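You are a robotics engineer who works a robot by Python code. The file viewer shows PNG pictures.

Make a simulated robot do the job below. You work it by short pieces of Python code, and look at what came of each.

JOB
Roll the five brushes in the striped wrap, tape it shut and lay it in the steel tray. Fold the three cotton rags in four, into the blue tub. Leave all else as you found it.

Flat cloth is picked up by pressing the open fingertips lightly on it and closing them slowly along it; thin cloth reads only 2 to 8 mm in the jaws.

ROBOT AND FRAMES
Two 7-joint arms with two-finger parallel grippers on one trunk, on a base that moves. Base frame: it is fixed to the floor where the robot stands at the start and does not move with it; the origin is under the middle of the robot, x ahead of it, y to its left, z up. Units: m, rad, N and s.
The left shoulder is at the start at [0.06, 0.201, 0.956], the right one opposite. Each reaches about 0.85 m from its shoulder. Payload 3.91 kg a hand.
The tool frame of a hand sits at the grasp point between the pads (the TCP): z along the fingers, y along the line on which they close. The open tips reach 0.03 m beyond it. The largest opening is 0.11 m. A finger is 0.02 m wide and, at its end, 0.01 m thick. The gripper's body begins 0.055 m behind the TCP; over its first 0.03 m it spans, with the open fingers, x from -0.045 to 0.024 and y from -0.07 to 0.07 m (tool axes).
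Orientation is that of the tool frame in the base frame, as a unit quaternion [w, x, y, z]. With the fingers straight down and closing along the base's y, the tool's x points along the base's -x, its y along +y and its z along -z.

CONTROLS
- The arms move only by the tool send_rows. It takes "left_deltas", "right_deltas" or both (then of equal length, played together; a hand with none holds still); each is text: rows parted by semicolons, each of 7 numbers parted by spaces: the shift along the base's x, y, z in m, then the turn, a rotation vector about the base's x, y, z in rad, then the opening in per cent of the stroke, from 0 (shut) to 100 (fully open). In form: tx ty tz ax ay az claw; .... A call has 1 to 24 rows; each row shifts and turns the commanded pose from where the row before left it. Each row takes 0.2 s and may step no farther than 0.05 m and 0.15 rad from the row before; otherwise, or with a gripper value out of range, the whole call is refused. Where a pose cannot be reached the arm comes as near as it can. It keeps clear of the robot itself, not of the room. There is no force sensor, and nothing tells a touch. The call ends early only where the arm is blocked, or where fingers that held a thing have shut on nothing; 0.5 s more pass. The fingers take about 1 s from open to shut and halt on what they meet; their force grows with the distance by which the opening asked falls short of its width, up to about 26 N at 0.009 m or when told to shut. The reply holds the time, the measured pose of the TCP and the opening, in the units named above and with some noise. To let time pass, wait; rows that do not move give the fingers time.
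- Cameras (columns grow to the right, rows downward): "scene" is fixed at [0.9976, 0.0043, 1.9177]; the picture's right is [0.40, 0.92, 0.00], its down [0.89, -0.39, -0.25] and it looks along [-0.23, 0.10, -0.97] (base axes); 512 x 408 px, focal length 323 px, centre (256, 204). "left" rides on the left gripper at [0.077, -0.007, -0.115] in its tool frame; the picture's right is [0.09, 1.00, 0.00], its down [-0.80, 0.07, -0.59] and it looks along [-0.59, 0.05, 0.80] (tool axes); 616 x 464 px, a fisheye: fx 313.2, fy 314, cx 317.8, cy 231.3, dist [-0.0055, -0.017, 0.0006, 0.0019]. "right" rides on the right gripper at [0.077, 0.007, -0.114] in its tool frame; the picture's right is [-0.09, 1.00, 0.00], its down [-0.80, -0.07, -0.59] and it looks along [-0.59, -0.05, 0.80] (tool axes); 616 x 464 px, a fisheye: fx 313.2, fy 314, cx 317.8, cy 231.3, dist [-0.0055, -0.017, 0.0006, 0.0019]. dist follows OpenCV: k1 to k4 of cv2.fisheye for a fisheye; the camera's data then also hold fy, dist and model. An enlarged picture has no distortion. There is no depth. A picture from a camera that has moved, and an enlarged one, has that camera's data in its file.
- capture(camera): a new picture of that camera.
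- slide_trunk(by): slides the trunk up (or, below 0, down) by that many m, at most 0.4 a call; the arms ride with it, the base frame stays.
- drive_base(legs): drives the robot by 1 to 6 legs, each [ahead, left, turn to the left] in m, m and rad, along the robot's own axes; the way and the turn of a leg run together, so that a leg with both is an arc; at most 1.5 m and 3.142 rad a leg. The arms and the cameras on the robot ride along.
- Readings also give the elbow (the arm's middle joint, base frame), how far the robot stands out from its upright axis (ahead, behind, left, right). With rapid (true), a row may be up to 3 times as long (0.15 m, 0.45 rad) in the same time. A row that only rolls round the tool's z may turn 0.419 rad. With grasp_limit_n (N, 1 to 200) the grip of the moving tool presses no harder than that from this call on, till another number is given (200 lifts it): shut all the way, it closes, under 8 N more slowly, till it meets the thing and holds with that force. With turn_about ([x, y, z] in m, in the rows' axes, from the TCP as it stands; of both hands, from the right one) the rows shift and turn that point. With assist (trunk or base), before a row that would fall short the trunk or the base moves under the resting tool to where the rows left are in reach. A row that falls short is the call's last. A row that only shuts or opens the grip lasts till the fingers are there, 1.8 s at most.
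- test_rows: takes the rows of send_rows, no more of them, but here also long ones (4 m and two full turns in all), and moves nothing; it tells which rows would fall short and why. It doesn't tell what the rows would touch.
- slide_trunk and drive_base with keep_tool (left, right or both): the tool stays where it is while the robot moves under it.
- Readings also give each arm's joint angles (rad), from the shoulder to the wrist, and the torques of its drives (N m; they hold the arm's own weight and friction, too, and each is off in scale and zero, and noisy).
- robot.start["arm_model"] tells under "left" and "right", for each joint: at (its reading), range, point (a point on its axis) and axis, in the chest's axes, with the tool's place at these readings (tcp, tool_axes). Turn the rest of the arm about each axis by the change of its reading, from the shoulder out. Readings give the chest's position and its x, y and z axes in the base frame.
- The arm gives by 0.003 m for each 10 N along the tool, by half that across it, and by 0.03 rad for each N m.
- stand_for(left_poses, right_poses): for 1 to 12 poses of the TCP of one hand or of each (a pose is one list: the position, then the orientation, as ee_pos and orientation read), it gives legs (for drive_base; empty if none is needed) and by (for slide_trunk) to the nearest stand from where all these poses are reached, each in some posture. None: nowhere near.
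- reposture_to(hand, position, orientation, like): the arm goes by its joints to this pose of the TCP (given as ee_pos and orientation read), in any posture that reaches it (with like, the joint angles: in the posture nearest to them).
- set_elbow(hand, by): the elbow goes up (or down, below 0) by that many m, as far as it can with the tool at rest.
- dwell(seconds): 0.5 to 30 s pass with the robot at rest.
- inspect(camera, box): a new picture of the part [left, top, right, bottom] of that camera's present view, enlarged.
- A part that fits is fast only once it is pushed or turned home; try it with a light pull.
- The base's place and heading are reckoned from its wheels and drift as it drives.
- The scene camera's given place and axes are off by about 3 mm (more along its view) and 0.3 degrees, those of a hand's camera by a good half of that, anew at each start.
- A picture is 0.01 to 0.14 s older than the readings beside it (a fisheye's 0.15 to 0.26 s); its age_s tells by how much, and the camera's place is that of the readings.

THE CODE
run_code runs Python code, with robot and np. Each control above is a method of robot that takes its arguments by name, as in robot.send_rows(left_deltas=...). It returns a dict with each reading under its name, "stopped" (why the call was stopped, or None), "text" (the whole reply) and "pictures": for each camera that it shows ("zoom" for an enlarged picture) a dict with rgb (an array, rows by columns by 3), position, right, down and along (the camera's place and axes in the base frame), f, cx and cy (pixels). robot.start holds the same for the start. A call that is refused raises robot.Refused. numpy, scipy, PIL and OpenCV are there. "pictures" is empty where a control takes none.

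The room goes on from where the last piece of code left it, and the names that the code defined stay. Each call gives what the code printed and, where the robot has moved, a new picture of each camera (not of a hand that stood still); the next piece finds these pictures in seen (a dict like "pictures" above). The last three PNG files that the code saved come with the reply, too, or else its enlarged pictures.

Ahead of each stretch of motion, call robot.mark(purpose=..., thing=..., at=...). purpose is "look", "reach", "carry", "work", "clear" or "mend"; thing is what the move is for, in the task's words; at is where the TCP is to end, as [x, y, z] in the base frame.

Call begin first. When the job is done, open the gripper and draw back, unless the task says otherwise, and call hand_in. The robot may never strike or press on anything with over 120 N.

Request:
begin()

```text
The code runs in /workdir/runs/start0.
clock: 0.0
left_ee_pos: [0.4495, 0.3736, 1.0054]
left_orientation: [0.0, 0.0, 1.0, 0.0]
left_width: 0.1102
left_joint angles: [0.147, 0.251, -0.054, 1.41, -0.333, 1.417, -0.157]
left_joint torques: [-4.2, -9.16, 2.24, -5.27, 0.02, -0.11, -0.03]
left_elbow: [0.143, 0.325, 1.259]
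right_ee_pos: [0.3905, -0.4, 0.9255]
right_orientation: [-0.001, 0.0, 1.0, 0.0]
right_width: 0.1102
right_joint angles: [0.41, 0.169, 0.051, 1.728, -0.37, 1.143, -0.223]
right_joint torques: [-2.76, -10.96, 2.6, -5.71, 0.02, -0.04, -0.04]
right_elbow: [0.112, -0.337, 1.261]
trunk travel left (down, up): [-0.4, 0.19]
robot x, y, heading: [0.0019, 0.0022, -0.004]
stands out: [0.5, 0.29, 0.44, 0.47]
chest position: [0.0014, -0.0001, 0.9555]
chest axes: [[1.0, 0.0, -0.0015], [0.0, 1.0, 0.0001], [0.0015, -0.0001, 1.0]]
at 0 s; pictures: scene, right, left
```

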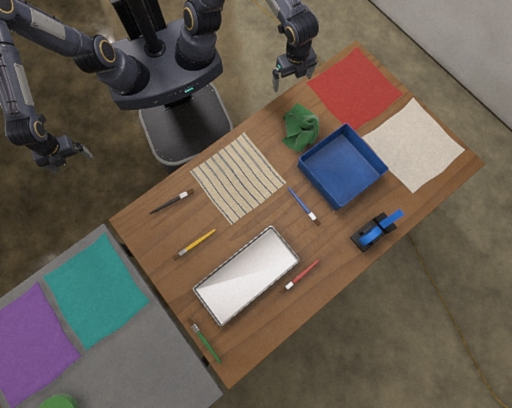

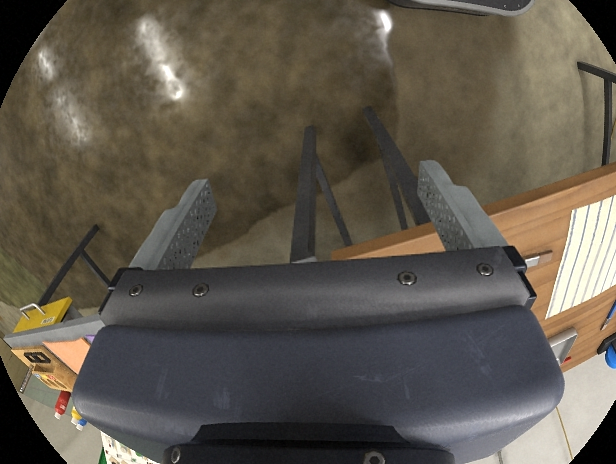

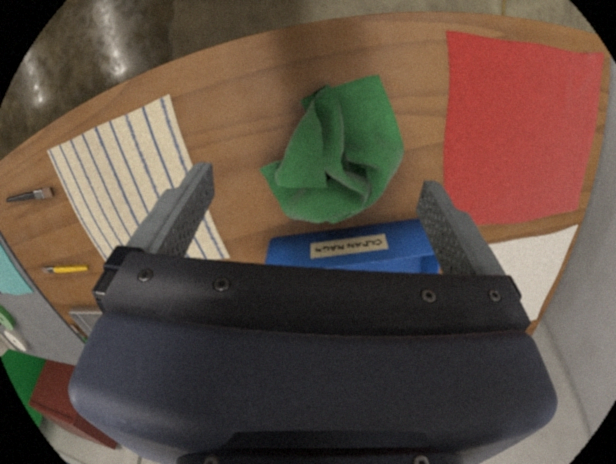

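```python
import pprint
print({k:v for k,v in robot.start.items() if k not in ('pictures',)})
for k,p in robot.start['pictures'].items():
    print(k,{a:b for a,b in p.items() if a!='rgb'})
r=robot.inspect(camera='scene',box=[130,110,330,270])
r=robot.inspect(camera='scene',box=[270,30,500,270])
r=robot.inspect(camera='scene',box=[150,210,350,400])
```

```text
{'stopped': None, 'text': 'clock: 0.0\nleft_ee_pos: [0.4495, 0.3736, 1.0054]\nleft_orientation: [0.0, 0.0, 1.0, 0.0]\nleft_width: 0.1102\nleft_joint angles: [0.147, 0.251, -0.054, 1.41, -0.333, 1.417, -0.157]\nleft_joint torques: [-4.2, -9.16, 2.24, -5.27, 0.02, -0.11, -0.03]\nleft_elbow: [0.143, 0.325, 1.259]\nright_ee_pos: [0.3905, -0.4, 0.9255]\nright_orientation: [-0.001, 0.0, 1.0, 0.0]\nright_width: 0.1102\nright_joint angles: [0.41, 0.169, 0.051, 1.728, -0.37, 1.143, -0.223]\nright_joint torques: [-2.76, -10.96, 2.6, -5.71, 0.02, -0.04, -0.04]\nright_elbow: [0.112, -0.337, 1.261]\ntrunk travel left (down, up): [-0.4, 0.19]\nrobot x, y, heading: [0.0019, 0.0022, -0.004]\nstands out: [0.5, 0.29, 0.44, 0.47]\nchest position: [0.0014, -0.0001, 0.9555]\nchest axes: [[1.0, 0.0, -0.0015], [0.0, 1.0, 0.0001], [0.0015, -0.0001, 1.0]]', 'clock': 0.0, 'left_ee_pos': [0.4495, 0.3736, 1.0054], 'left_orientation': [0.0, 0.0, 1.0, 0.0], 'left_width': 0.1102, 'left_joint angles': [0.147, 0.251, -0.054, 1.41, -0.333, 1.417, -0.157], 'left_joint torques': [-4.2, -9.16, 2.24, -5.27, 0.02, -0.11, -0.03], 'left_elbow': [0.143, 0.325, 1.259], 'right_ee_pos': [0.3905, -0.4, 0.9255], 'right_orientation': [-0.001, 0.0, 1.0, 0.0], 'right_width': 0.1102, 'right_joint angles': [0.41, 0.169, 0.051, 1.728, -0.37, 1.143, -0.223], 'right_joint torques': [-2.76, -10.96, 2.6, -5.71, 0.02, -0.04, -0.04], 'right_elbow': [0.112, -0.337, 1.261],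 'trunk travel left (down, up)': [-0.4, 0.19], 'robot x, y, heading': [0.0019, 0.0022, -0.004], 'stands out': [0.5, 0.29, 0.44, 0.47], 'chest position': [0.0014, -0.0001, 0.9555], 'chest axes': [[1.0, 0.0, -0.0015], [0.0, 1.0, 0.0001], [0.0015, -0.0001, 1.0]], 'arm_model': {'left': {'at': [0.14626, 0.25185, -0.0548, 1.40988, -0.33318, 1.41633, -0.15725], 'range': [[-2.25147, 2.25147], [-1.46608, 2.05949], [-2.56563, 2.56563], [0.03491, 2.6529], [-2.86234, 2.86234], [-2.00713, 2.00713], [-3.00197, 3.00197]], 'point': [[0.0588, 0.1463, -0.1509], [0.0586, 0.2015, 0.0003], [0.0834, 0.2386, 0.0913], [0.1414, 0.3253, 0.3037], [0.2389, 0.3408, 0.2886], [0.446, 0.3737, 0.2564], [0.4462, 0.3737, 0.1864]], 'axis': [[-0.0014, 0.343, 0.9394], [-0.1452, 0.9293, -0.3395], [-0.2452, -0.3662, -0.8976], [-0.1975, 0.9254, -0.3236], [-0.9762, -0.1553, 0.1516], [-0.1572, 0.9876, -0.0003], [-0.0023, 0.0, 1.0]], 'slides': [False, False, False, False, False, False, False], 'tcp': [0.4465, 0.3737, 0.0514], 'tool_axes': [[-1.0, -0.0006, -0.0023], [-0.0006, 1.0, 0.0001], [0.0023, 0.0, -1.0]]}, 'right': {'at': [0.41085, 0.1693, 0.05061, 1.72857, -0.36949, 1.14232, -0.22358], 'range': [[-2.25147, 2.25147], [-1.46608, 2.05949], [-2.56563, 2.56563], [0.03491, 2.6529], [-2.86234, 2.86234], [-2.00713, 2.00713], [-3.00197, 3.00197]], 'point': [[0.0588, -0.1462, -0.1509], [0.0586, -0.2014, 0.0003], [0.0741, -0.242, 0.0919], [0.1103, -0.337, 0.3056], [0.199, -0.3571, 0.2642], [0.3873, -0.3999, 0.1764], [0.3874, -0.3999, 0.1064]], 'axis': [[0.0014, 0.3428, -0.9394], [0.399, 0.8612, 0.3149], [0.1532, -0.4012, 0.9031], [0.3527, 0.8759, 0.3293], [0.8876, -0.2017, -0.4142], [0.2219, 0.9751, 0.0005], [0.0015, 0.0002, -1.0]], 'slides': [False, False, False, False, False, False, False], 'tcp': [0.3876, -0.3999, -0.0286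], 'tool_axes': [[-1.0, 0.0002, -0.0015], [0.0002, 1.0, 0.0002], [0.0015, 0.0002, -1.0]]}}}
scene {'position': array([0.9976, 0.0043, 1.9177]), 'right': array([0.3979, 0.9174, 0.    ]), 'down': array([ 0.8893, -0.3857, -0.2459]), 'along': array([-0.2256,  0.0978, -0.9693]), 'f': 323.4, 'cx': 256.0, 'cy': 204.0, 'age_s': 0.036}
right {'position': array([ 0.3131, -0.3934,  1.04  ]), 'right': array([8.92e-02, 9.96e-01, 8.00e-04]), 'down': array([ 0.8021, -0.0723,  0.5929]), 'along': array([ 0.5906, -0.0523, -0.8053]), 'f': 313.2, 'cx': 317.8, 'cy': 231.3, 'fy': 314.0, 'dist': array([-0.0055, -0.017 ,  0.0006,  0.0019]), 'model': 'fisheye', 'age_s': 0.211}
left {'position': array([0.373 , 0.3663, 1.1211]), 'right': array([-8.780e-02,  9.962e-01,  8.000e-04]), 'down': array([0.8018, 0.0702, 0.5936]), 'along': array([ 0.5912,  0.0527, -0.8048]), 'f': 313.2, 'cx': 317.8, 'cy': 231.3, 'fy': 314.0, 'dist': array([-0.0055, -0.017 ,  0.0006,  0.0019]), 'model': 'fisheye', 'age_s': 0.189}
at 0 s; pictures: 002_zoom.png, 003_zoom.png, 004_zoom.png
```

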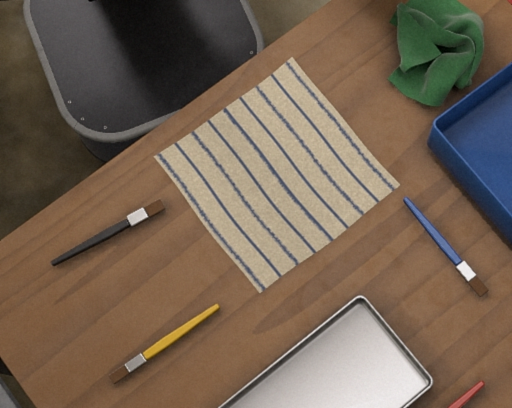

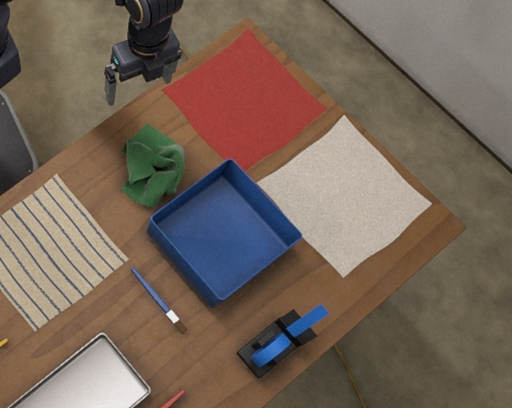

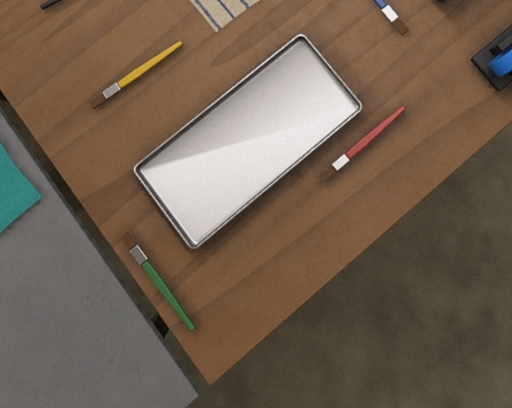

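```python
r=robot.inspect(camera='scene',box=[340,195,420,260]); zd=r['pictures']['zoom']
r=robot.inspect(camera='scene',box=[0,200,256,408])
r=robot.inspect(camera='scene',box=[265,90,345,160])
print({a:b for a,b in zd.items() if a!='rgb'})
```

```text
{'position': array([0.9976, 0.0043, 1.9177]), 'right': array([0.3979, 0.9174, 0.    ]), 'down': array([ 0.8893, -0.3857, -0.2459]), 'along': array([-0.2256,  0.0978, -0.9693]), 'f': 2030.2, 'cx': -522.3, 'cy': 56.5, 'age_s': 0.036}
at 0 s; pictures: 005_zoom.png, 006_zoom.png, 007_zoom.png
```

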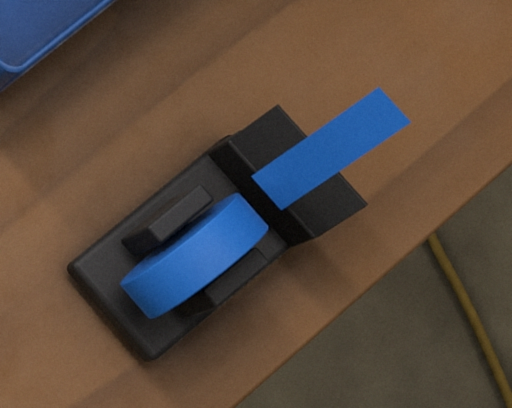

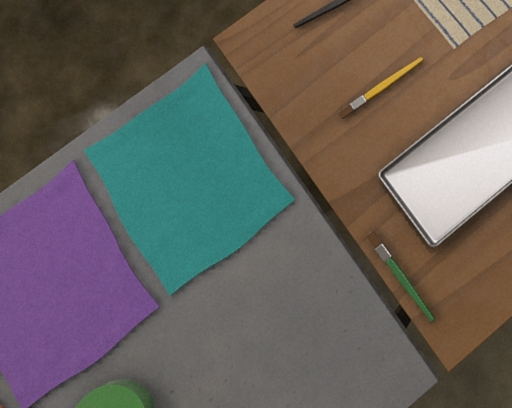

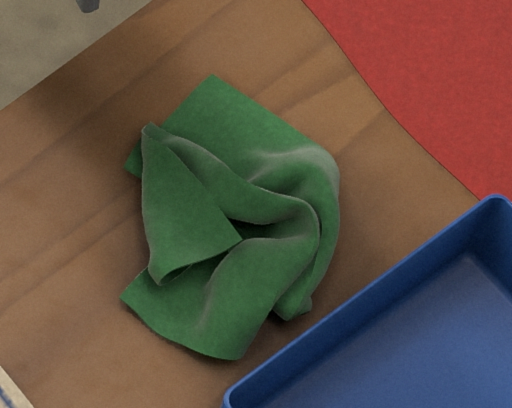

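```python
import cv2, numpy as np
from PIL import Image
from scipy.spatial.transform import Rotation as Rot, Slerp
np.set_printoptions(precision=4,suppress=True,linewidth=150)
def ray(p,u,v):
    x=(u-p['cx'])/p['f']; y=(v-p['cy'])/p.get('fy',p['f'])
    if p.get('model')=='fisheye':
        td=np.hypot(x,y); k=p['dist']; t=td
        for _ in range(20):
            t=td/(1+k[0]*t**2+k[1]*t**4+k[2]*t**6+k[3]*t**8)
        s=np.sin(t)/max(td,1e-9); d=np.array([x*s,y*s,np.cos(t)])
    else: d=np.array([x,y,1.])
    w=d[0]*np.array(p['right'])+d[1]*np.array(p['down'])+d[2]*np.array(p['along'])
    return np.array(p['position'],float),w/np.linalg.norm(w)
def onz(p,u,v,z):
    o,d=ray(p,u,v); return o+d*(z-o[2])/d[2]
def proj(p,P):
    P=np.asarray(P,float)-np.array(p['position'])
    x=P@np.array(p['right']);y=P@np.array(p['down']);z=P@np.array(p['along'])
    if p.get('model')=='fisheye':
        r=np.hypot(x,y); t=np.arctan2(r,z);k=p['dist']
        td=t*(1+k[0]*t**2+k[1]*t**4+k[2]*t**6+k[3]*t**8); s=td/np.maximum(r,1e-9)
        return np.stack([p['cx']+p['f']*x*s,p['cy']+p['fy']*y*s],-1)
    return np.stack([p['cx']+p['f']*x/z,p['cy']+p.get('fy',p['f'])*y/z],-1)
def tri(*obs):
    A=np.zeros((3,3));b=np.zeros(3);L=[]
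    for p,u,v in obs:
        o,d=ray(p,u,v);M=np.eye(3)-np.outer(d,d);A+=M;b+=M@o;L.append((M,o))
    X=np.linalg.solve(A,b); return X,[round(float(np.linalg.norm(M@(X-o))),4) for M,o in L]
def save(im,name,s=1):
    im=Image.fromarray(np.asarray(im).astype(np.uint8))
    if s!=1: im=im.resize((int(im.width*s),int(im.height*s)),Image.BICUBIC)
    im.save(name)
S0=robot.start['pictures']['scene'];L0=robot.start['pictures']['left'];R0=robot.start['pictures']['right']
print(tri((S0,244.3,132.6),(L0,169,95)))
print(tri((S0,190.5,171),(L0,48,151)))
print(tri((S0,286,182.5),(L0,229,258)))
print(tri((S0,307,83),(L0,447,31)))
print(tri((S0,190.5,171),(R0,573,209)))
r=robot.inspect(camera='left',box=[240,60,460,280])
r=robot.inspect(camera='right',box=[0,280,160,464])
r=robot.inspect(camera='left',box=[0,140,140,420])
```

```text
(array([0.4476, 0.193 , 0.7645]), [0.0001, 0.0001])
(array([ 0.5135, -0.0547,  0.7646]), [0.0007, 0.0007])
(array([0.6979, 0.2565, 0.7651]), [0.0, 0.0])
(array([0.3442, 0.5128, 0.7607]), [0.0014, 0.0014])
(array([ 0.5117, -0.056 ,  0.7598]), [0.001, 0.001])
at 0 s; pictures: 008_zoom.png, 009_zoom.png, 010_zoom.png
```

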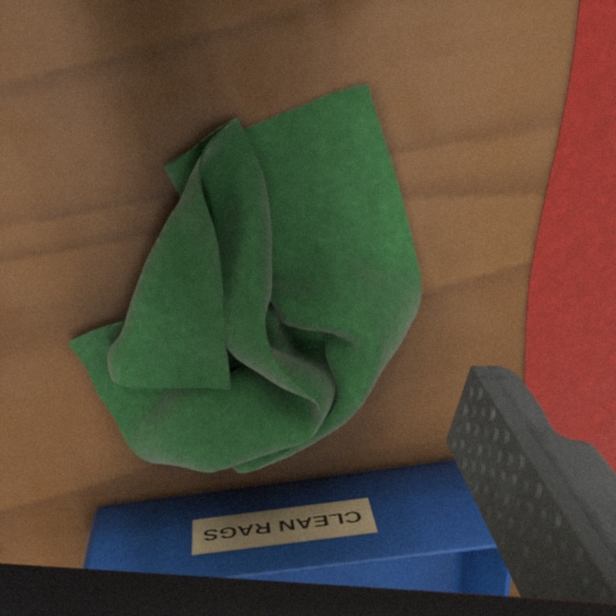

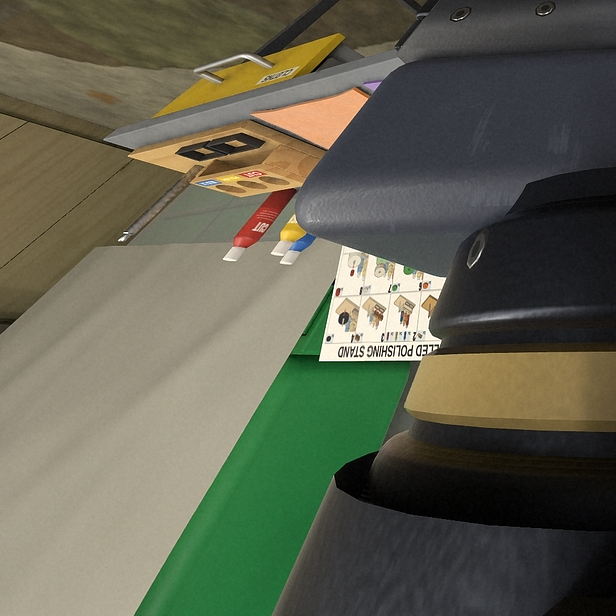

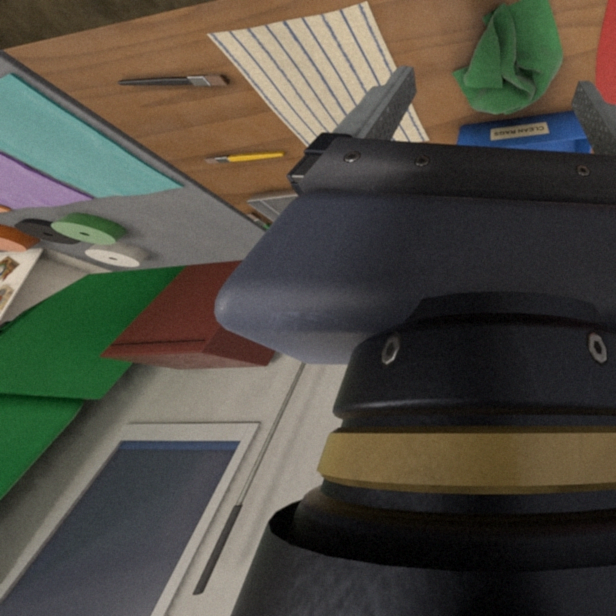

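```python
ZT=0.762
def ortho(p,x0,x1,y0,y1,z=None,res=0.001):
    # picture: up = +x, left = +y
    z=ZT if z is None else z
    xs=np.arange(x1,x0,-res);ys=np.arange(y1,y0,-res)
    X,Y=np.meshgrid(xs,ys,indexing='ij')
    uv=proj(p,np.stack([X,Y,np.full_like(X,z)],-1)).astype(np.float32)
    h,w=p['rgb'].shape[:2]
    m=(uv[...,0]>=1)&(uv[...,0]<w-2)&(uv[...,1]>=1)&(uv[...,1]<h-2)
    return cv2.remap(np.ascontiguousarray(p['rgb']),uv[...,0]-0.5,uv[...,1]-0.5,cv2.INTER_CUBIC),m
def grid(im,x0,x1,y0,y1,res,step=0.05):
    im=im.copy()
    for x in np.arange(np.ceil(x0/step)*step,x1,step):
        v=int(round((x1-x)/res)); ov=im.copy(); cv2.line(ov,(0,v),(im.shape[1],v),(255,255,255),1); im=cv2.addWeighted(ov,0.25,im,0.75,0)
        cv2.putText(im,'%.2f'%x,(0,v-2),0,0.38,(255,255,0),1)
    for y in np.arange(np.ceil(y0/step)*step,y1,step):
        u=int(round((y1-y)/res)); ov=im.copy(); cv2.line(ov,(u,0),(u,im.shape[0]),(255,255,255),1); im=cv2.addWeighted(ov,0.25,im,0.75,0)
        cv2.putText(im,'%.2f'%y,(u+1,10),0,0.38,(255,255,0),1)
    return im
def top(x0,x1,y0,y1,z=None,res=0.001,name='top.png',tile=110,step=0.05,g=True):
    z=ZT if z is None else z
    c=proj(S0,np.array([[x,y,z] for x in(x0,x1) for y in(y0,y1)]))
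    u0,v0=np.maximum(c.min(0)-3,0);u1,v1=np.minimum(c.max(0)+3,[512,408])
    nu=int(np.ceil((u1-u0)/tile));nv=int(np.ceil((v1-v0)/(tile*0.8)))
    out=None
    for i in range(nu):
        for j in range(nv):
            b=[u0+(u1-u0)*i/nu-2,v0+(v1-v0)*j/nv-2,u0+(u1-u0)*(i+1)/nu+2,v0+(v1-v0)*(j+1)/nv+2]
            b=[int(max(b[0],0)),int(max(b[1],0)),int(min(np.ceil(b[2]),512)),int(min(np.ceil(b[3]),408))]
            p=robot.inspect(camera='scene',box=b)['pictures']['zoom']
            im,m=ortho(p,x0,x1,y0,y1,z,res)
            if out is None: out=np.zeros_like(im)
            out[m]=im[m]
    save(grid(out,x0,x1,y0,y1,res,step) if g else out,name)
    return out
T0=top(0.25,1.3,-0.5,1.0,res=0.00125,tile=140,step=0.1)
```

```text
at 0 s; pictures: top.png
```

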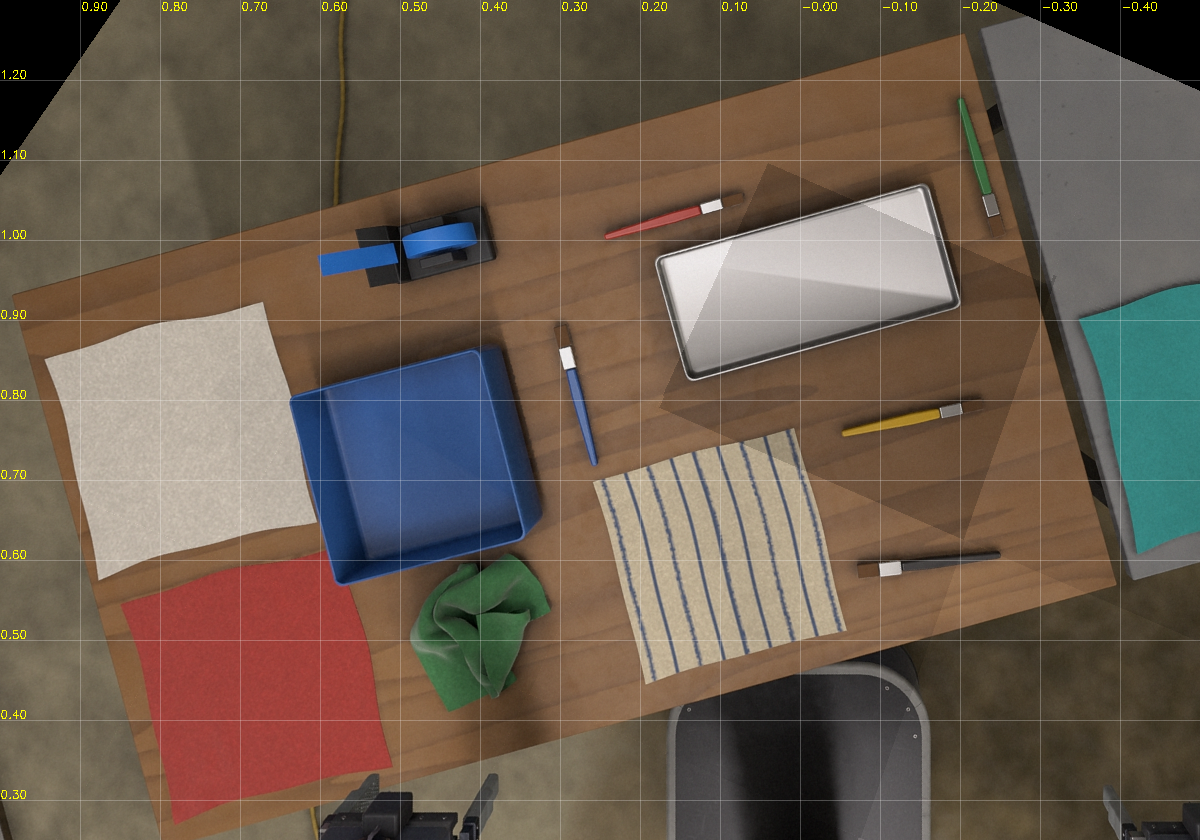

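```python
# table corners
for uv in [(107,222),(227,388.5),(484.5,163)]:
    print(onz(S0,*uv,ZT))
r=robot.inspect(camera='scene',box=[60,0,290,184]); Z=r['pictures']['zoom']
save(Z['rgb'],'a.png',2)
```

```text
[ 0.575  -0.4029  0.762 ]
[ 1.2539 -0.2087  0.762 ]
[0.9271 0.9835 0.762 ]
at 0 s; pictures: a.png
```

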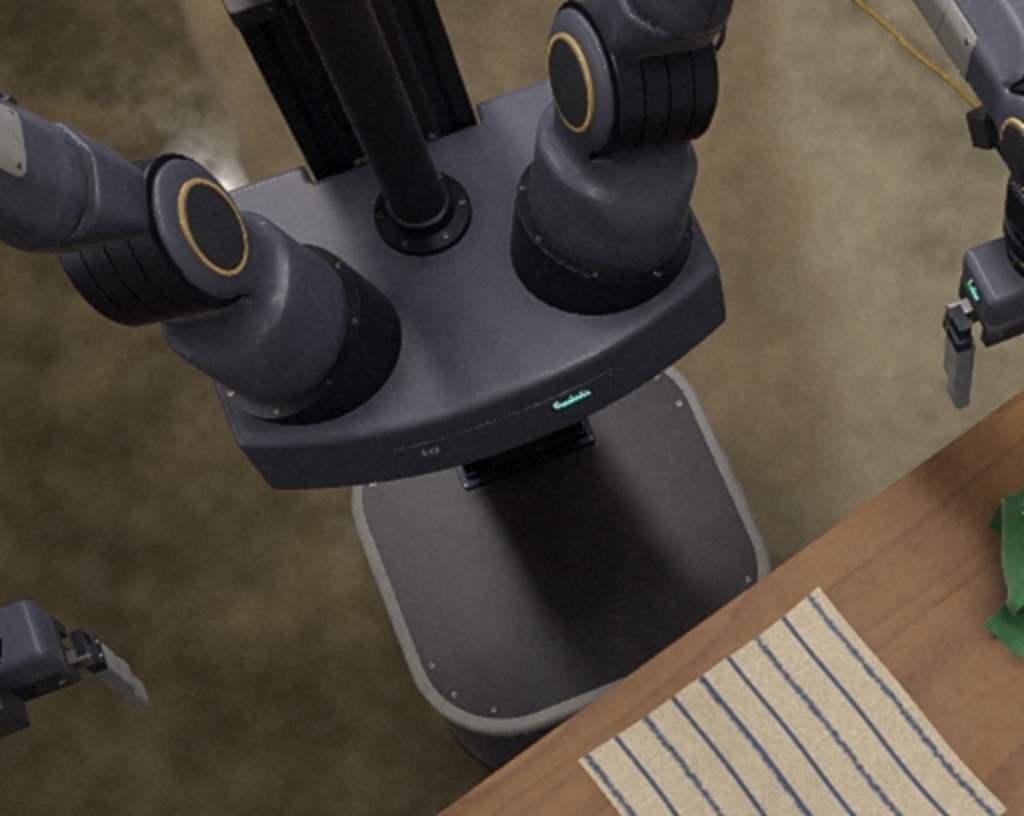

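```python
for z in [0.70,0.75,0.8,0.85]:
    print(z,'top',onz(Z,120,222.5,z),onz(Z,359,135,z),'bot',onz(Z,137.5,244,z),onz(Z,362.5,160,z),'mid',onz(Z,245,194,z),onz(Z,255,218,z))
for z in [0.2,0.3]: print(z,onz(Z,245,365,z),onz(Z,384,285,z),onz(Z,285,352,z),onz(Z,178,255,z))
TH=np.radians(15.2)
U=np.array([np.cos(TH),np.sin(TH),0]);V=np.array([-np.sin(TH),np.cos(TH),0]);W=np.array([0,0,1.])
RT=np.stack([U,V,W],1)   # table -> base
def B(p): return RT@np.asarray(p,float)
def Tt(p): return RT.T@np.asarray(p,float)
def tcam(p):
    q=dict(p)
    for k in ('position','right','down','along'): q[k]=Tt(p[k])
    return q
S0t=tcam(S0)
def top(x0,x1,y0,y1,z=None,res=0.001,name='top.png',tile=110,step=0.05,g=True):
    z=ZT if z is None else z
    c=proj(S0t,np.array([[x,y,z] for x in(x0,x1) for y in(y0,y1)]))
    u0,v0=np.maximum(c.min(0)-3,0);u1,v1=np.minimum(c.max(0)+3,[512,408])
    nu=int(np.ceil((u1-u0)/tile));nv=int(np.ceil((v1-v0)/(tile*0.8)))
    out=None
    for i in range(nu):
        for j in range(nv):
            b=[u0+(u1-u0)*i/nu-2,v0+(v1-v0)*j/nv-2,u0+(u1-u0)*(i+1)/nu+2,v0+(v1-v0)*(j+1)/nv+2]
            b=[int(max(b[0],0)),int(max(b[1],0)),int(min(np.ceil(b[2]),512)),int(min(np.ceil(b[3]),408))]
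            p=tcam(robot.inspect(camera='scene',box=b)['pictures']['zoom'])
            im,m=ortho(p,x0,x1,y0,y1,z,res)
            if out is None: out=np.zeros_like(im)
            out[m]=im[m]
    save(grid(out,x0,x1,y0,y1,res,step) if g else out,name)
    return out
T0=top(0.4,1.2,-0.6,0.75,res=0.001,tile=140,step=0.05)
```

```text
0.7 top [ 0.06  -0.245  0.7  ] [0.0615 0.2455 0.7   ] bot [ 0.1171 -0.2283  0.7   ] [0.1169 0.2306 0.7   ] mid [ 0.0967 -0.0055  0.7   ] [ 0.1534 -0.0056  0.7   ]
0.75 top [ 0.0985 -0.2348  0.75  ] [0.0999 0.2356 0.75  ] bot [ 0.1532 -0.2187  0.75  ] [0.153  0.2213 0.75  ] mid [ 0.1337 -0.0051  0.75  ] [ 0.188  -0.0052  0.75  ]
0.8 top [ 0.137  -0.2245  0.8   ] [0.1383 0.2257 0.8   ] bot [ 0.1894 -0.2092  0.8   ] [0.1892 0.212  0.8   ] mid [ 0.1707 -0.0047  0.8   ] [ 0.2227 -0.0048  0.8   ]
0.85 top [ 0.1755 -0.2143  0.85  ] [0.1768 0.2158 0.85  ] bot [ 0.2255 -0.1996  0.85  ] [0.2253 0.2027 0.85  ] mid [ 0.2076 -0.0043  0.85  ] [ 0.2574 -0.0044  0.85  ]
0.2 [ 0.1938 -0.1768  0.2   ] [0.128  0.2337 0.2   ] [ 0.2011 -0.0708  0.2   ] [-0.1705 -0.235   0.2   ]
0.3 [ 0.2406 -0.1663  0.3   ] [0.1786 0.2203 0.3   ] [ 0.2475 -0.0665  0.3   ] [-0.1025 -0.221   0.3   ]
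at 0 s; pictures: top.png
```

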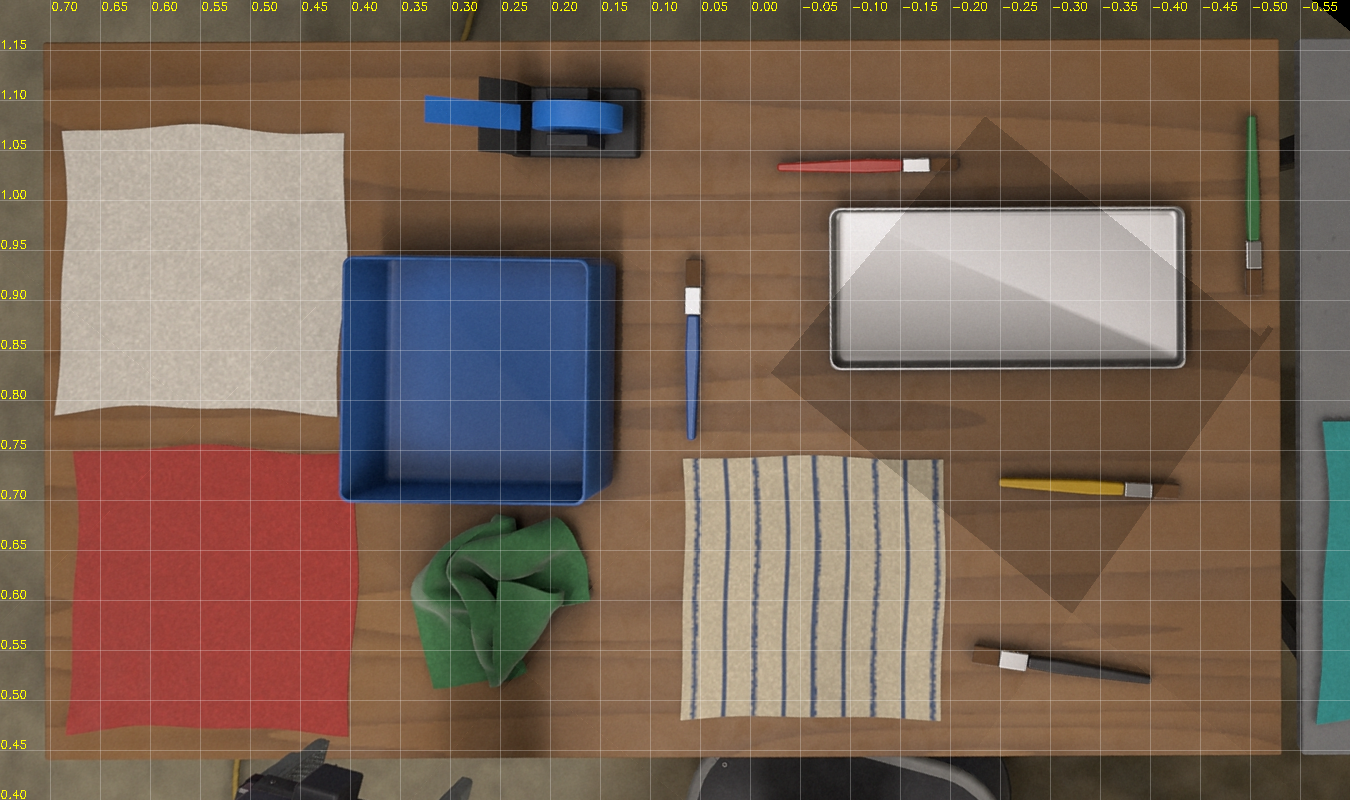

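```python
from scipy.interpolate import PchipInterpolator
from scipy.optimize import least_squares
AM=robot.start['arm_model']
DN=np.array([[-1,0,0],[0,1,0],[0,0,-1.]]).T
def ori(yaw=0,fwd=0,left=0):
    """tool rotation in table frame (deg): yaw about vertical, then fingers lean to +u (fwd) and +v (left)"""
    return Rot.from_rotvec(np.radians([left,-fwd,0]))*Rot.from_euler('z',yaw,degrees=True)*Rot.from_matrix(DN)
RTr=Rot.from_matrix(RT)
def q2R(q): return Rot.from_quat([q[1],q[2],q[3],q[0]])
def R2q(R): q=R.as_quat(); return [q[3],q[0],q[1],q[2]]
ST={'r':robot.start}
CMD={}
def meas(h,r=None):
    r=r or ST['r']; return Tt(r[h+'_ee_pos']),RTr.inv()*q2R(r[h+'_orientation']),r[h+'_width']
def sync(h):
    p,R,w=meas(h); CMD[h]=[p,R,CMD[h][2] if h in CMD else 0.11]
for h in('left','right'): sync(h)
def fk(h,q):
    m=AM[h];R=Rot.identity();t=np.zeros(3);pts=[]
    for i in range(7):
        a=np.array(m['axis'][i]);a=a/np.linalg.norm(a);p=np.array(m['point'][i])
        pts.append(R.apply(p)+t)
        Ri=Rot.from_rotvec(a*(q[i]-m['at'][i])); t=R.apply(p-Ri.apply(p))+t; R=R*Ri
    return R.apply(m['tcp'])+t,R*Rot.from_matrix(np.array(m['tool_axes']).T),np.array(pts)
def ik(h,p,R,chest,q0=None,hd=0):
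    """chest: (u,v,z) in table frame, hd heading rel. to the table"""
    Rc=Rot.from_euler('z',hd); p=Rc.inv().apply(np.array(p)-chest); R=Rc.inv()*R
    q0=np.array(ST['r'][h+'_joint angles'] if q0 is None else q0); rg=np.array(AM[h]['range'])
    def f(q):
        a,b,_=fk(h,q); return np.r_[a-p,0.2*(b*R.inv()).as_rotvec(),0.002*(q-q0)]
    s=least_squares(f,np.clip(q0,rg[:,0]+.06,rg[:,1]-.06),bounds=(rg[:,0]+.05,rg[:,1]-.05))
    return s.x,round(float(np.linalg.norm(s.fun[:6])),4)
def status(r=None):
    r=r or ST['r']
    for h in('left','right'):
        p,R,w=meas(h,r)
        print(h,'p',p,'err',np.round((p-CMD[h][0])*1000,1),'rerr',np.round(np.degrees((R*CMD[h][1].inv()).as_rotvec()),1),'w',w,'q',np.round(r[h+'_joint angles'],2),'tq',r[h+'_joint torques'])
    print('chest',Tt(r['chest position']),'hd',round(r['robot x, y, heading'][2]-TH,4),'t',r['clock'],'stopped',r['stopped'])
def plan(wps,vmax=0.04,wmax=0.12):
    """wps: {hand:[(p,R,open[,nrows]),...]}; None keeps the value. Smooth path through the waypoints."""
    hs=list(wps);n=len(wps[hs[0]]);K={}
    ns=np.ones(n,int)
    for h in hs:
        cur=list(CMD[h]);K[h]=[cur]
        for i,w in enumerate(wps[h]):
            w=w or (None,None,None)
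            nx=[cur[0] if w[0] is None else np.array(w[0],float),cur[1] if w[1] is None else w[1],cur[2] if w[2] is None else w[2]]
            k=max(np.linalg.norm(nx[0]-cur[0])/vmax,(nx[1]*cur[1].inv()).magnitude()/wmax)
            ns[i]=max(ns[i],int(np.ceil(k-1e-6)),w[3] if len(w)>3 else 1)
            K[h].append(nx);cur=nx
    for _ in range(40):
        T=np.r_[0,np.cumsum(ns)];ts=np.arange(T[-1]+1);out={};bad=None
        for h in hs:
            P=np.array([k[0] for k in K[h]])
            Tp=np.r_[-1.5,T,T[-1]+1.5]
            Ps=PchipInterpolator(Tp,np.vstack([P[0],P,P[-1]]))(ts)
            Rs=Slerp(T,Rot.concatenate([k[1] for k in K[h]]))(ts)
            Os=np.interp(ts,T,[k[2] for k in K[h]])
            d=np.linalg.norm(np.diff(Ps,axis=0),axis=1)
            if d.max()>0.0492: bad=np.searchsorted(T,np.argmax(d),side='right')-1
            out[h]=(Ps,Rs,Os)
        if bad is None: break
        ns[bad]+=1
    return out
def rows_of(pl,h,a,b):
    Ps,Rs,Os=pl[h];L=[]
    for i in range(a,b):
        d=B(Ps[i+1]-Ps[i]);w=B((Rs[i+1]*Rs[i].inv()).as_rotvec())
        L.append(' '.join('%.5f'%x for x in np.r_[d,w])+' %.2f'%np.clip(Os[i+1]/0.11*100,0,100))
    return '; '.join(L)
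def go(wps,vmax=0.04,wmax=0.12,test=False,**kw):
    pl=plan(wps,vmax,wmax);N=len(next(iter(pl.values()))[0])-1
    if test:
        if N>24: print('rows',N,'(testing first 24)')
        r=robot.test_rows(**{h+'_deltas':rows_of(pl,h,0,min(N,24)) for h in pl}); print(N,'rows:',r['text'][:700]); return r
    nc=int(np.ceil(N/24));cuts=np.round(np.linspace(0,N,nc+1)).astype(int)
    for a,b in zip(cuts[:-1],cuts[1:]):
        r=robot.send_rows(**{h+'_deltas':rows_of(pl,h,a,b) for h in pl},**kw);ST['r']=r
        for h in pl: CMD[h]=[pl[h][0][b],pl[h][1][b],pl[h][2][b]]
        if r['stopped']:
            print('STOPPED',r['stopped']);status();raise RuntimeError('stopped')
    return r
def mark(purpose,thing,p): robot.mark(purpose=purpose,thing=thing,at=[float(x) for x in B(p)])
def cap(c): return tcam(robot.capture(camera=c)['pictures'][c])
def zoom(c,box): return tcam(robot.inspect(camera=c,box=[int(x) for x in box])['pictures']['zoom'])
def drive_to(u,v,hd=0.0,**kw):
    x,y,a=ST['r']['robot x, y, heading'];g=B([u,v,0]);d=g[:2]-[x,y];da=TH+hd-a
    # constant-twist leg
    dl=np.array([[np.cos(a),np.sin(a)],[-np.sin(a),np.cos(a)]])@d
    if abs(da)>1e-4:
        M=np.array([[np.sin(da),np.cos(da)-1],[1-np.cos(da),np.sin(da)]])/da; dl=np.linalg.solve(M,dl)
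    r=robot.drive_base(legs=[[float(dl[0]),float(dl[1]),float(da)]],**kw);ST['r']=r
    for h in('left','right'): sync(h)
    return r
cA=np.array([0.17,-0.062,0.9555]);cB=np.array([0.33,-0.062,1.075])
for nm,h,p,R,c in [('black','right',(0.537,-0.29,0.793),ori(82),cA),('yellow','right',(0.712,-0.36,0.793),ori(87),cA),
  ('place','right',(0.68,-0.06,0.80),ori(90),cA),('blue','left',(0.865,0.057,0.793),ori(0,20),cA),('placeL','left',(0.68,-0.06,0.8),ori(-90,0,-20),cA),('placeL2','left',(0.68,-0.06,0.8),ori(90,0,20),cA),
  ('green','right',(0.98,-0.503,0.793),ori(0,20),cB),('red','right',(1.035,-0.135,0.793),ori(90,7,15),cB),('placeB','right',(0.68,-0.06,0.8),ori(90,0,20),cB)]:
    print(nm,*ik(h,p,R,c))
```

```text
black [ 0.2926  0.4342  0.3045  2.1418 -0.756   0.7322 -0.8354] 0.0
yellow [ 0.344   0.7717  0.2998  1.4132 -0.6577  1.0378 -1.2887] 0.0
place [-0.2366  0.9788  0.3177  1.4    -0.6731  1.0655 -0.7146] 0.0
blue [-0.2055  1.1049 -0.116   0.9838 -0.3998  0.7928  0.3518] 0.0
placeL [-0.0004  0.921   0.4436  1.5219 -0.4908  0.8128 -0.9372] 0.0
placeL2 [-0.824   1.1578 -0.5348  1.2513 -0.1251  1.1636  2.1387] 0.0001
green [ 0.4984  1.1309  0.0968  0.9336 -0.3716  0.6356 -0.2892] 0.0
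red [-0.0003  1.5234  0.2913  0.475  -0.4353  1.0603 -1.3956] 0.0002
placeB [-0.2284  0.9878  0.1034  2.0758 -0.813   0.1194 -0.4752] 0.0001
at 0 s; pictures: none, as the robot has not moved
```

```python
mark('reach','brushes',(0.56,-0.46,0.9255))
r=drive_to(0.16,-0.062)
status(); print(r['text'])
SA=cap('scene');LA=cap('left');RA=cap('right')
```

```text
left p [0.6017 0.3162 1.0054] err [0. 0. 0.] rerr [0. 0. 0.] w 0.1102 q [ 0.14  0.25 -0.05  1.41 -0.33  1.42 -0.16] tq [-4.27, -9.57, 1.96, -5.2, -0.01, -0.03, 0.05]
right p [ 0.5506 -0.4579  0.9253] err [0. 0. 0.] rerr [0. 0. 0.] w 0.1102 q [ 0.41  0.17  0.05  1.73 -0.37  1.14 -0.22] tq [-2.96, -11.18, 2.71, -5.67, -0.01, -0.02, -0.03]
chest [ 0.1577 -0.062   0.9555] hd 0.0147 t 1.8 stopped None
clock: 1.8
left_ee_pos: [0.4977, 0.4629, 1.0054]
left_orientation: [-0.001, -0.137, 0.991, 0.0]
left_width: 0.1102
left_joint angles: [0.145, 0.253, -0.054, 1.408, -0.333, 1.419, -0.157]
left_joint torques: [-4.27, -9.57, 1.96, -5.2, -0.01, -0.03, 0.05]
left_elbow: [0.216, 0.333, 1.259]
right_ee_pos: [0.6514, -0.2975, 0.9253]
right_orientation: [-0.002, -0.137, 0.991, 0.0]
right_width: 0.1102
right_joint angles: [0.41, 0.169, 0.051, 1.728, -0.37, 1.143, -0.223]
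right_joint torques: [-2.96, -11.18, 2.71, -5.67, -0.01, -0.02, -0.03]
right_elbow: [0.367, -0.313, 1.261]
trunk travel left (down, up): [-0.4, 0.19]
robot x, y, heading: [0.1664, -0.0171, 0.28]
stands out: [0.5, 0.29, 0.44, 0.47]
chest position: [0.1684, -0.0185, 0.9555]
chest axes: [[0.9622, 0.2725, -0.0017], [-0.2725, 0.9622, 0.0001], [0.0017, 0.0004, 1.0]]
at 2 s; pictures: scene, right, left
```

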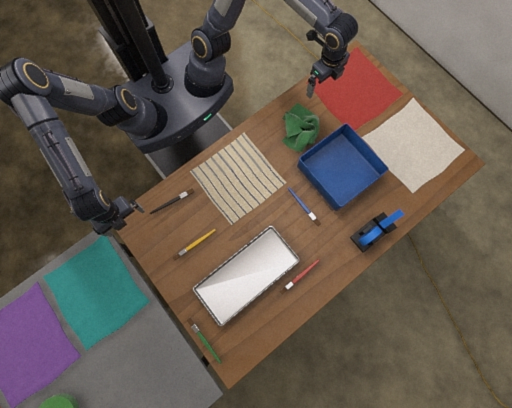

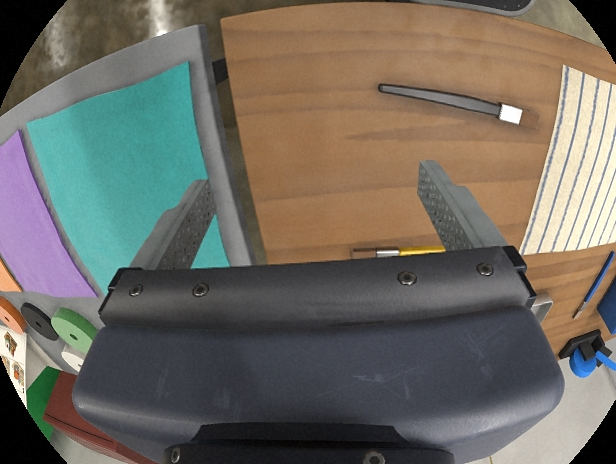

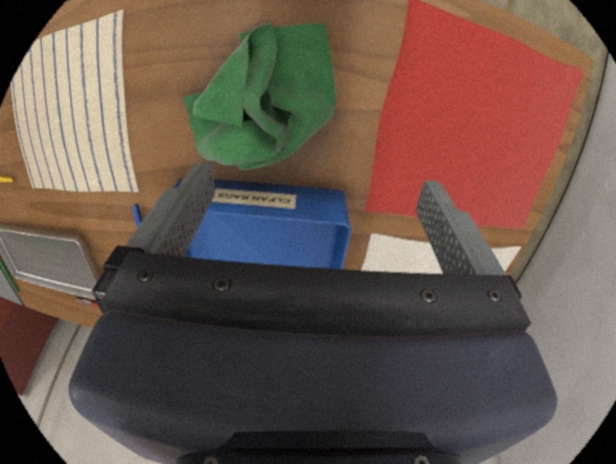

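```python
print('wrap NR',tri((RA,564,65.5),(LA,40,38))), print('FL',tri((LA,139,192),(S0t,286,182.5)))
for nm,p,uv in[('NR R',RA,(564,65.5)),('FR R',RA,(521,253)),('NL L',LA,(123,10)),('FL L',LA,(139,192)),('FR L',LA,(31,188)),('NR S',S0t,(190.5,171)),('NL S',S0t,(244.3,132.6)),('FL S',S0t,(286,182.5)),('FR S',S0t,(231.7,224.5))]:
    print(nm,onz(p,*uv,ZT))
z1=zoom('right',[365,40,585,200]); z2=zoom('right',[545,315,616,395]); z3=zoom('scene',[60,0,290,184])
save(z1['rgb'],'a.png',1.5);save(z2['rgb'],'b.png',1.3);save(z3['rgb'],'c.png',2)
```

```text
wrap NR (array([ 0.4814, -0.1487,  0.7159]), [0.0018, 0.0018])
FL (array([0.7413, 0.0663, 0.7625]), [0.0014, 0.0014])
NR R [ 0.4818 -0.192   0.762 ]
FR R [ 0.7361 -0.1907  0.762 ]
NL L [0.4827 0.0686 0.762 ]
FL L [0.7427 0.0668 0.762 ]
FR L [ 0.7415 -0.1983  0.762 ]
NR S [ 0.4794 -0.1875  0.762 ]
NL S [0.4816 0.0696 0.762 ]
FL S [0.7401 0.0655 0.762 ]
FR S [ 0.7397 -0.1911  0.762 ]
at 2 s; pictures: a.png, b.png, c.png
```

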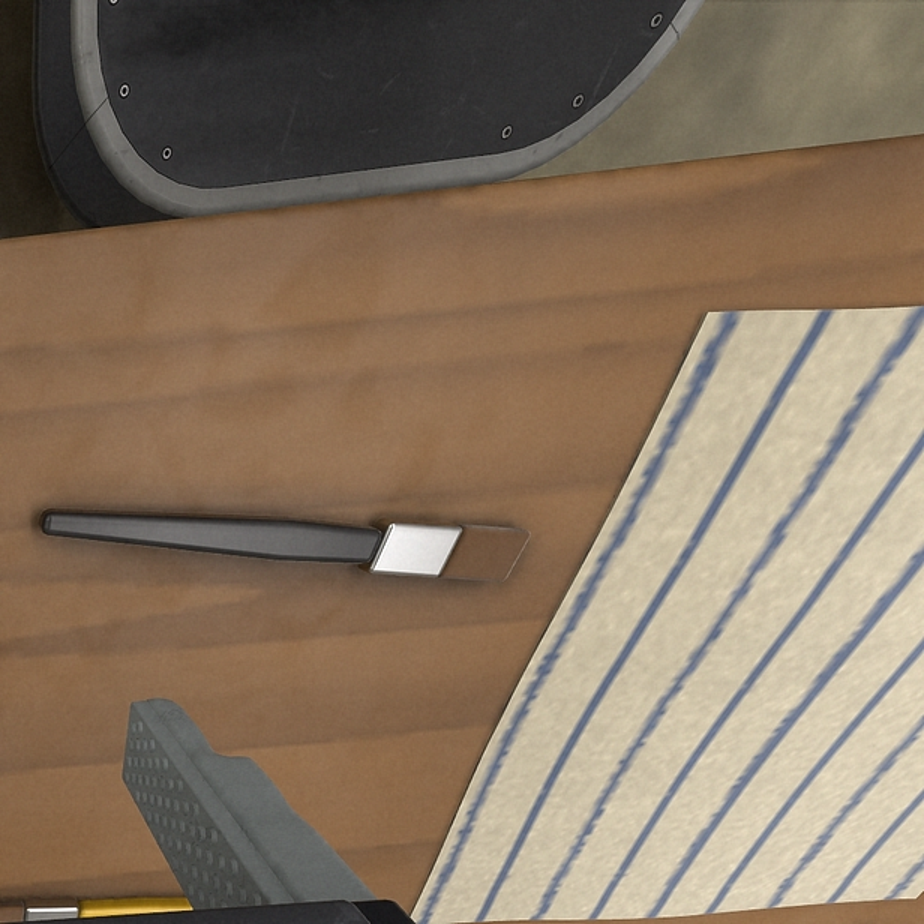

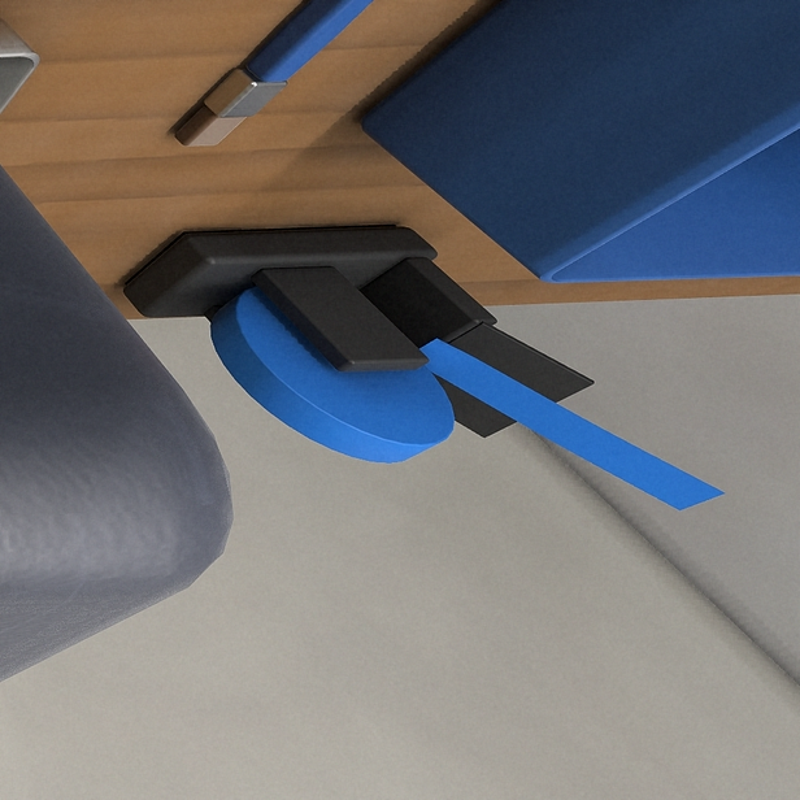

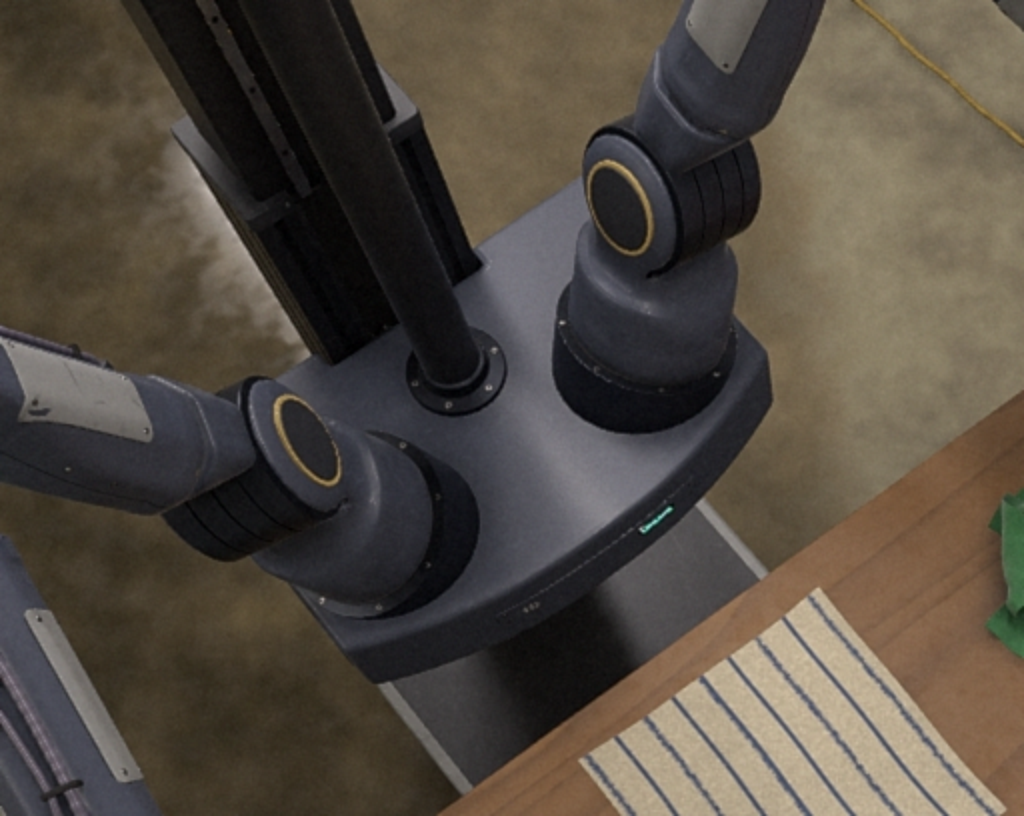

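```python
zdt=tcam(zd);Zt=tcam(Z)
for a,b in[((725,493),(380,87)),((681,510),(411,122)),((436,339),(251,177)),((594,382),(279,105)),((484,437),(367,207))]:
    print('strip',*tri((z2,a[0]/1.3,a[1]/1.3),(zdt,*b)))
print('tub far right top',*tri((z2,548/1.3,279/1.3),(S0t,338.5,208.5)))
def chestcam(p,r):
    c=Tt(r['chest position']);a=r['robot x, y, heading'][2]-TH;R=Rot.from_euler('z',-a);q=dict(p)
    q['position']=R.apply(p['position']-[c[0],c[1],0])
    for k in('right','down','along'): q[k]=R.apply(p[k])
    return q
c0=chestcam(Zt,robot.start);c1=chestcam(z3,ST['r'])
print('chest bottom R',*tri((c0,137.5,244),(c1,188,341)));print('chest top R',*tri((c0,120,222.5),(c1,173,325)));print('chest bottom L',*tri((c0,362.5,160),(c1,387,200)))
print('mast',*tri((c0,211,107.5),(c1,228,185)))
for uv in[(41,521),(376,546),(451,550),(518,555),(385,523),(371,571),(290,520),(285,557)]:
    print(uv,onz(z1,uv[0]/1.5,uv[1]/1.5,ZT+0.007))
```

```text
strip [1.0672 0.2649 0.8828] [0.0006, 0.0006]
strip [1.0905 0.2644 0.8829] [0.0003, 0.0003]
strip [1.0662 0.2084 0.8123] [0.0006, 0.0006]
strip [1.0441 0.2353 0.8427] [0.0005, 0.0005]
strip [1.1136 0.233  0.8431] [0.0001, 0.0001]
tub far right top [0.9363 0.127  0.8402] [0.004, 0.004]
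chest bottom R [ 0.1194 -0.2264  0.7048] [0.0007, 0.0007]
chest top R [ 0.1204 -0.2281  0.7793] [0.0002, 0.0002]
chest bottom L [0.1329 0.2264 0.7251] [0.0002, 0.0002]
mast [-0.0281 -0.0004  0.7982] [0.0011, 0.0011]
(41, 521) [ 0.5237 -0.4033  0.769 ]
(376, 546) [ 0.5417 -0.2803  0.769 ]
(451, 550) [ 0.5453 -0.2523  0.769 ]
(518, 555) [ 0.549  -0.2269  0.769 ]
(385, 523) [ 0.5341 -0.2796  0.769 ]
(371, 571) [ 0.5505 -0.2792  0.769 ]
(290, 520) [ 0.5304 -0.314   0.769 ]
(285, 557) [ 0.543  -0.3126  0.769 ]
at 2 s; pictures: none, as the robot has not moved
```

```python
mark('reach','black and blue brushes',(0.5372,-0.305,0.83))
w={'right':[((0.54,-0.33,0.885),ori(62),0.05),((0.5372,-0.305,0.83),ori(81.8),0.04)],
   'left':[((0.80,0.075,0.935),ori(0,8,3),0.05),((0.848,0.055,0.84),ori(0,10,5),0.04)]}
go(w,test=True)
go(w);status()
```

```text
12 rows: every row is in reach
left p [0.8477 0.0542 0.8403] err [-0.3 -0.8  0.3] rerr [-0.2  0.2  0.1] w 0.0401 q [-0.22  1.17 -0.02  0.69 -0.47  1.23  0.32] tq [-8.51, -16.52, 0.95, -5.41, -0.14, -0.19, -0.04]
right p [ 0.5362 -0.3046  0.8303] err [-1.   0.4  0.3] rerr [ 0.2  0.3 -0.2] w 0.0401 q [ 0.27  0.33  0.26  2.08 -0.6   0.83 -1.01] tq [-3.29, -10.93, 2.89, -4.05, -0.03, -0.12, -0.01]
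chest [ 0.1581 -0.0624  0.9555] hd 0.0147 t 5.4 stopped None
at 5 s; pictures: scene, right, left
```

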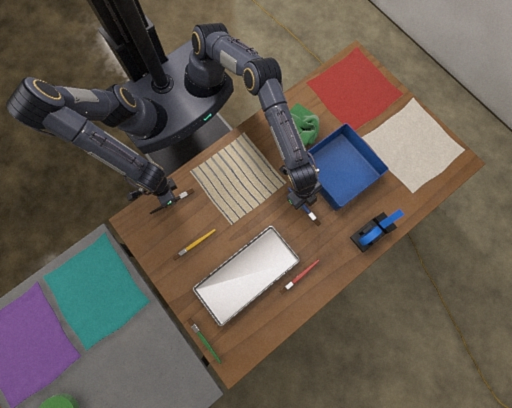

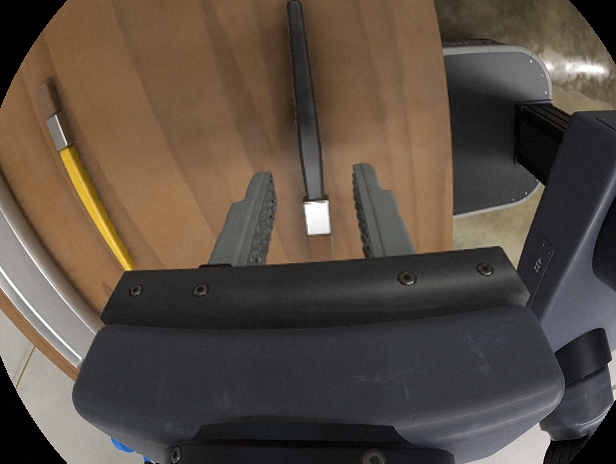

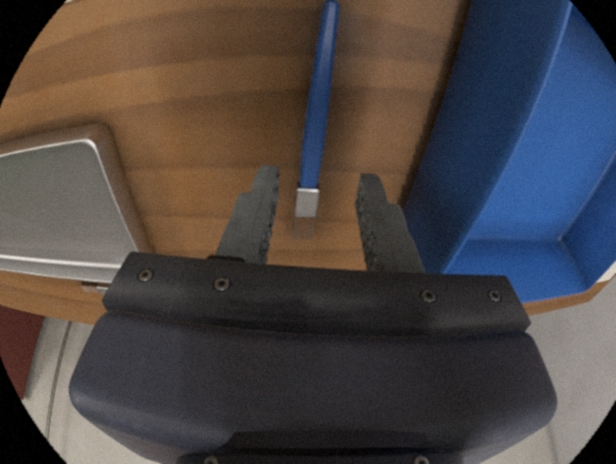

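```python
R1=cap('right');L1=cap('left')
a=zoom('right',[245,130,385,270]);b=zoom('right',[10,60,130,180]);c=zoom('left',[240,130,390,280])
save(a['rgb'],'a.png',1.5);save(b['rgb'],'b.png',1.5);save(c['rgb'],'c.png',1.5)
for nm,p,uvs in[('black',R1,[(294,2),(316,199),(317,233)]),('yellow',R1,[(46,84),(66,147),(125,262)]),('blue',L1,[(331,3),(308,188),(305,216)])]:
    print(nm,[onz(p,*uv,ZT+0.008) for uv in uvs])
```

```text
black [array([ 0.5252, -0.3994,  0.77  ]), array([ 0.5426, -0.2792,  0.77  ]), array([ 0.5484, -0.2524,  0.77  ])]
yellow [array([ 0.7043, -0.4256,  0.77  ]), array([ 0.7104, -0.3734,  0.77  ]), array([ 0.7191, -0.2613,  0.77  ])]
blue [array([0.7648, 0.0572, 0.77  ]), array([0.8881, 0.0556, 0.77  ]), array([0.915 , 0.0554, 0.77  ])]
at 5 s; pictures: a.png, b.png, c.png
```

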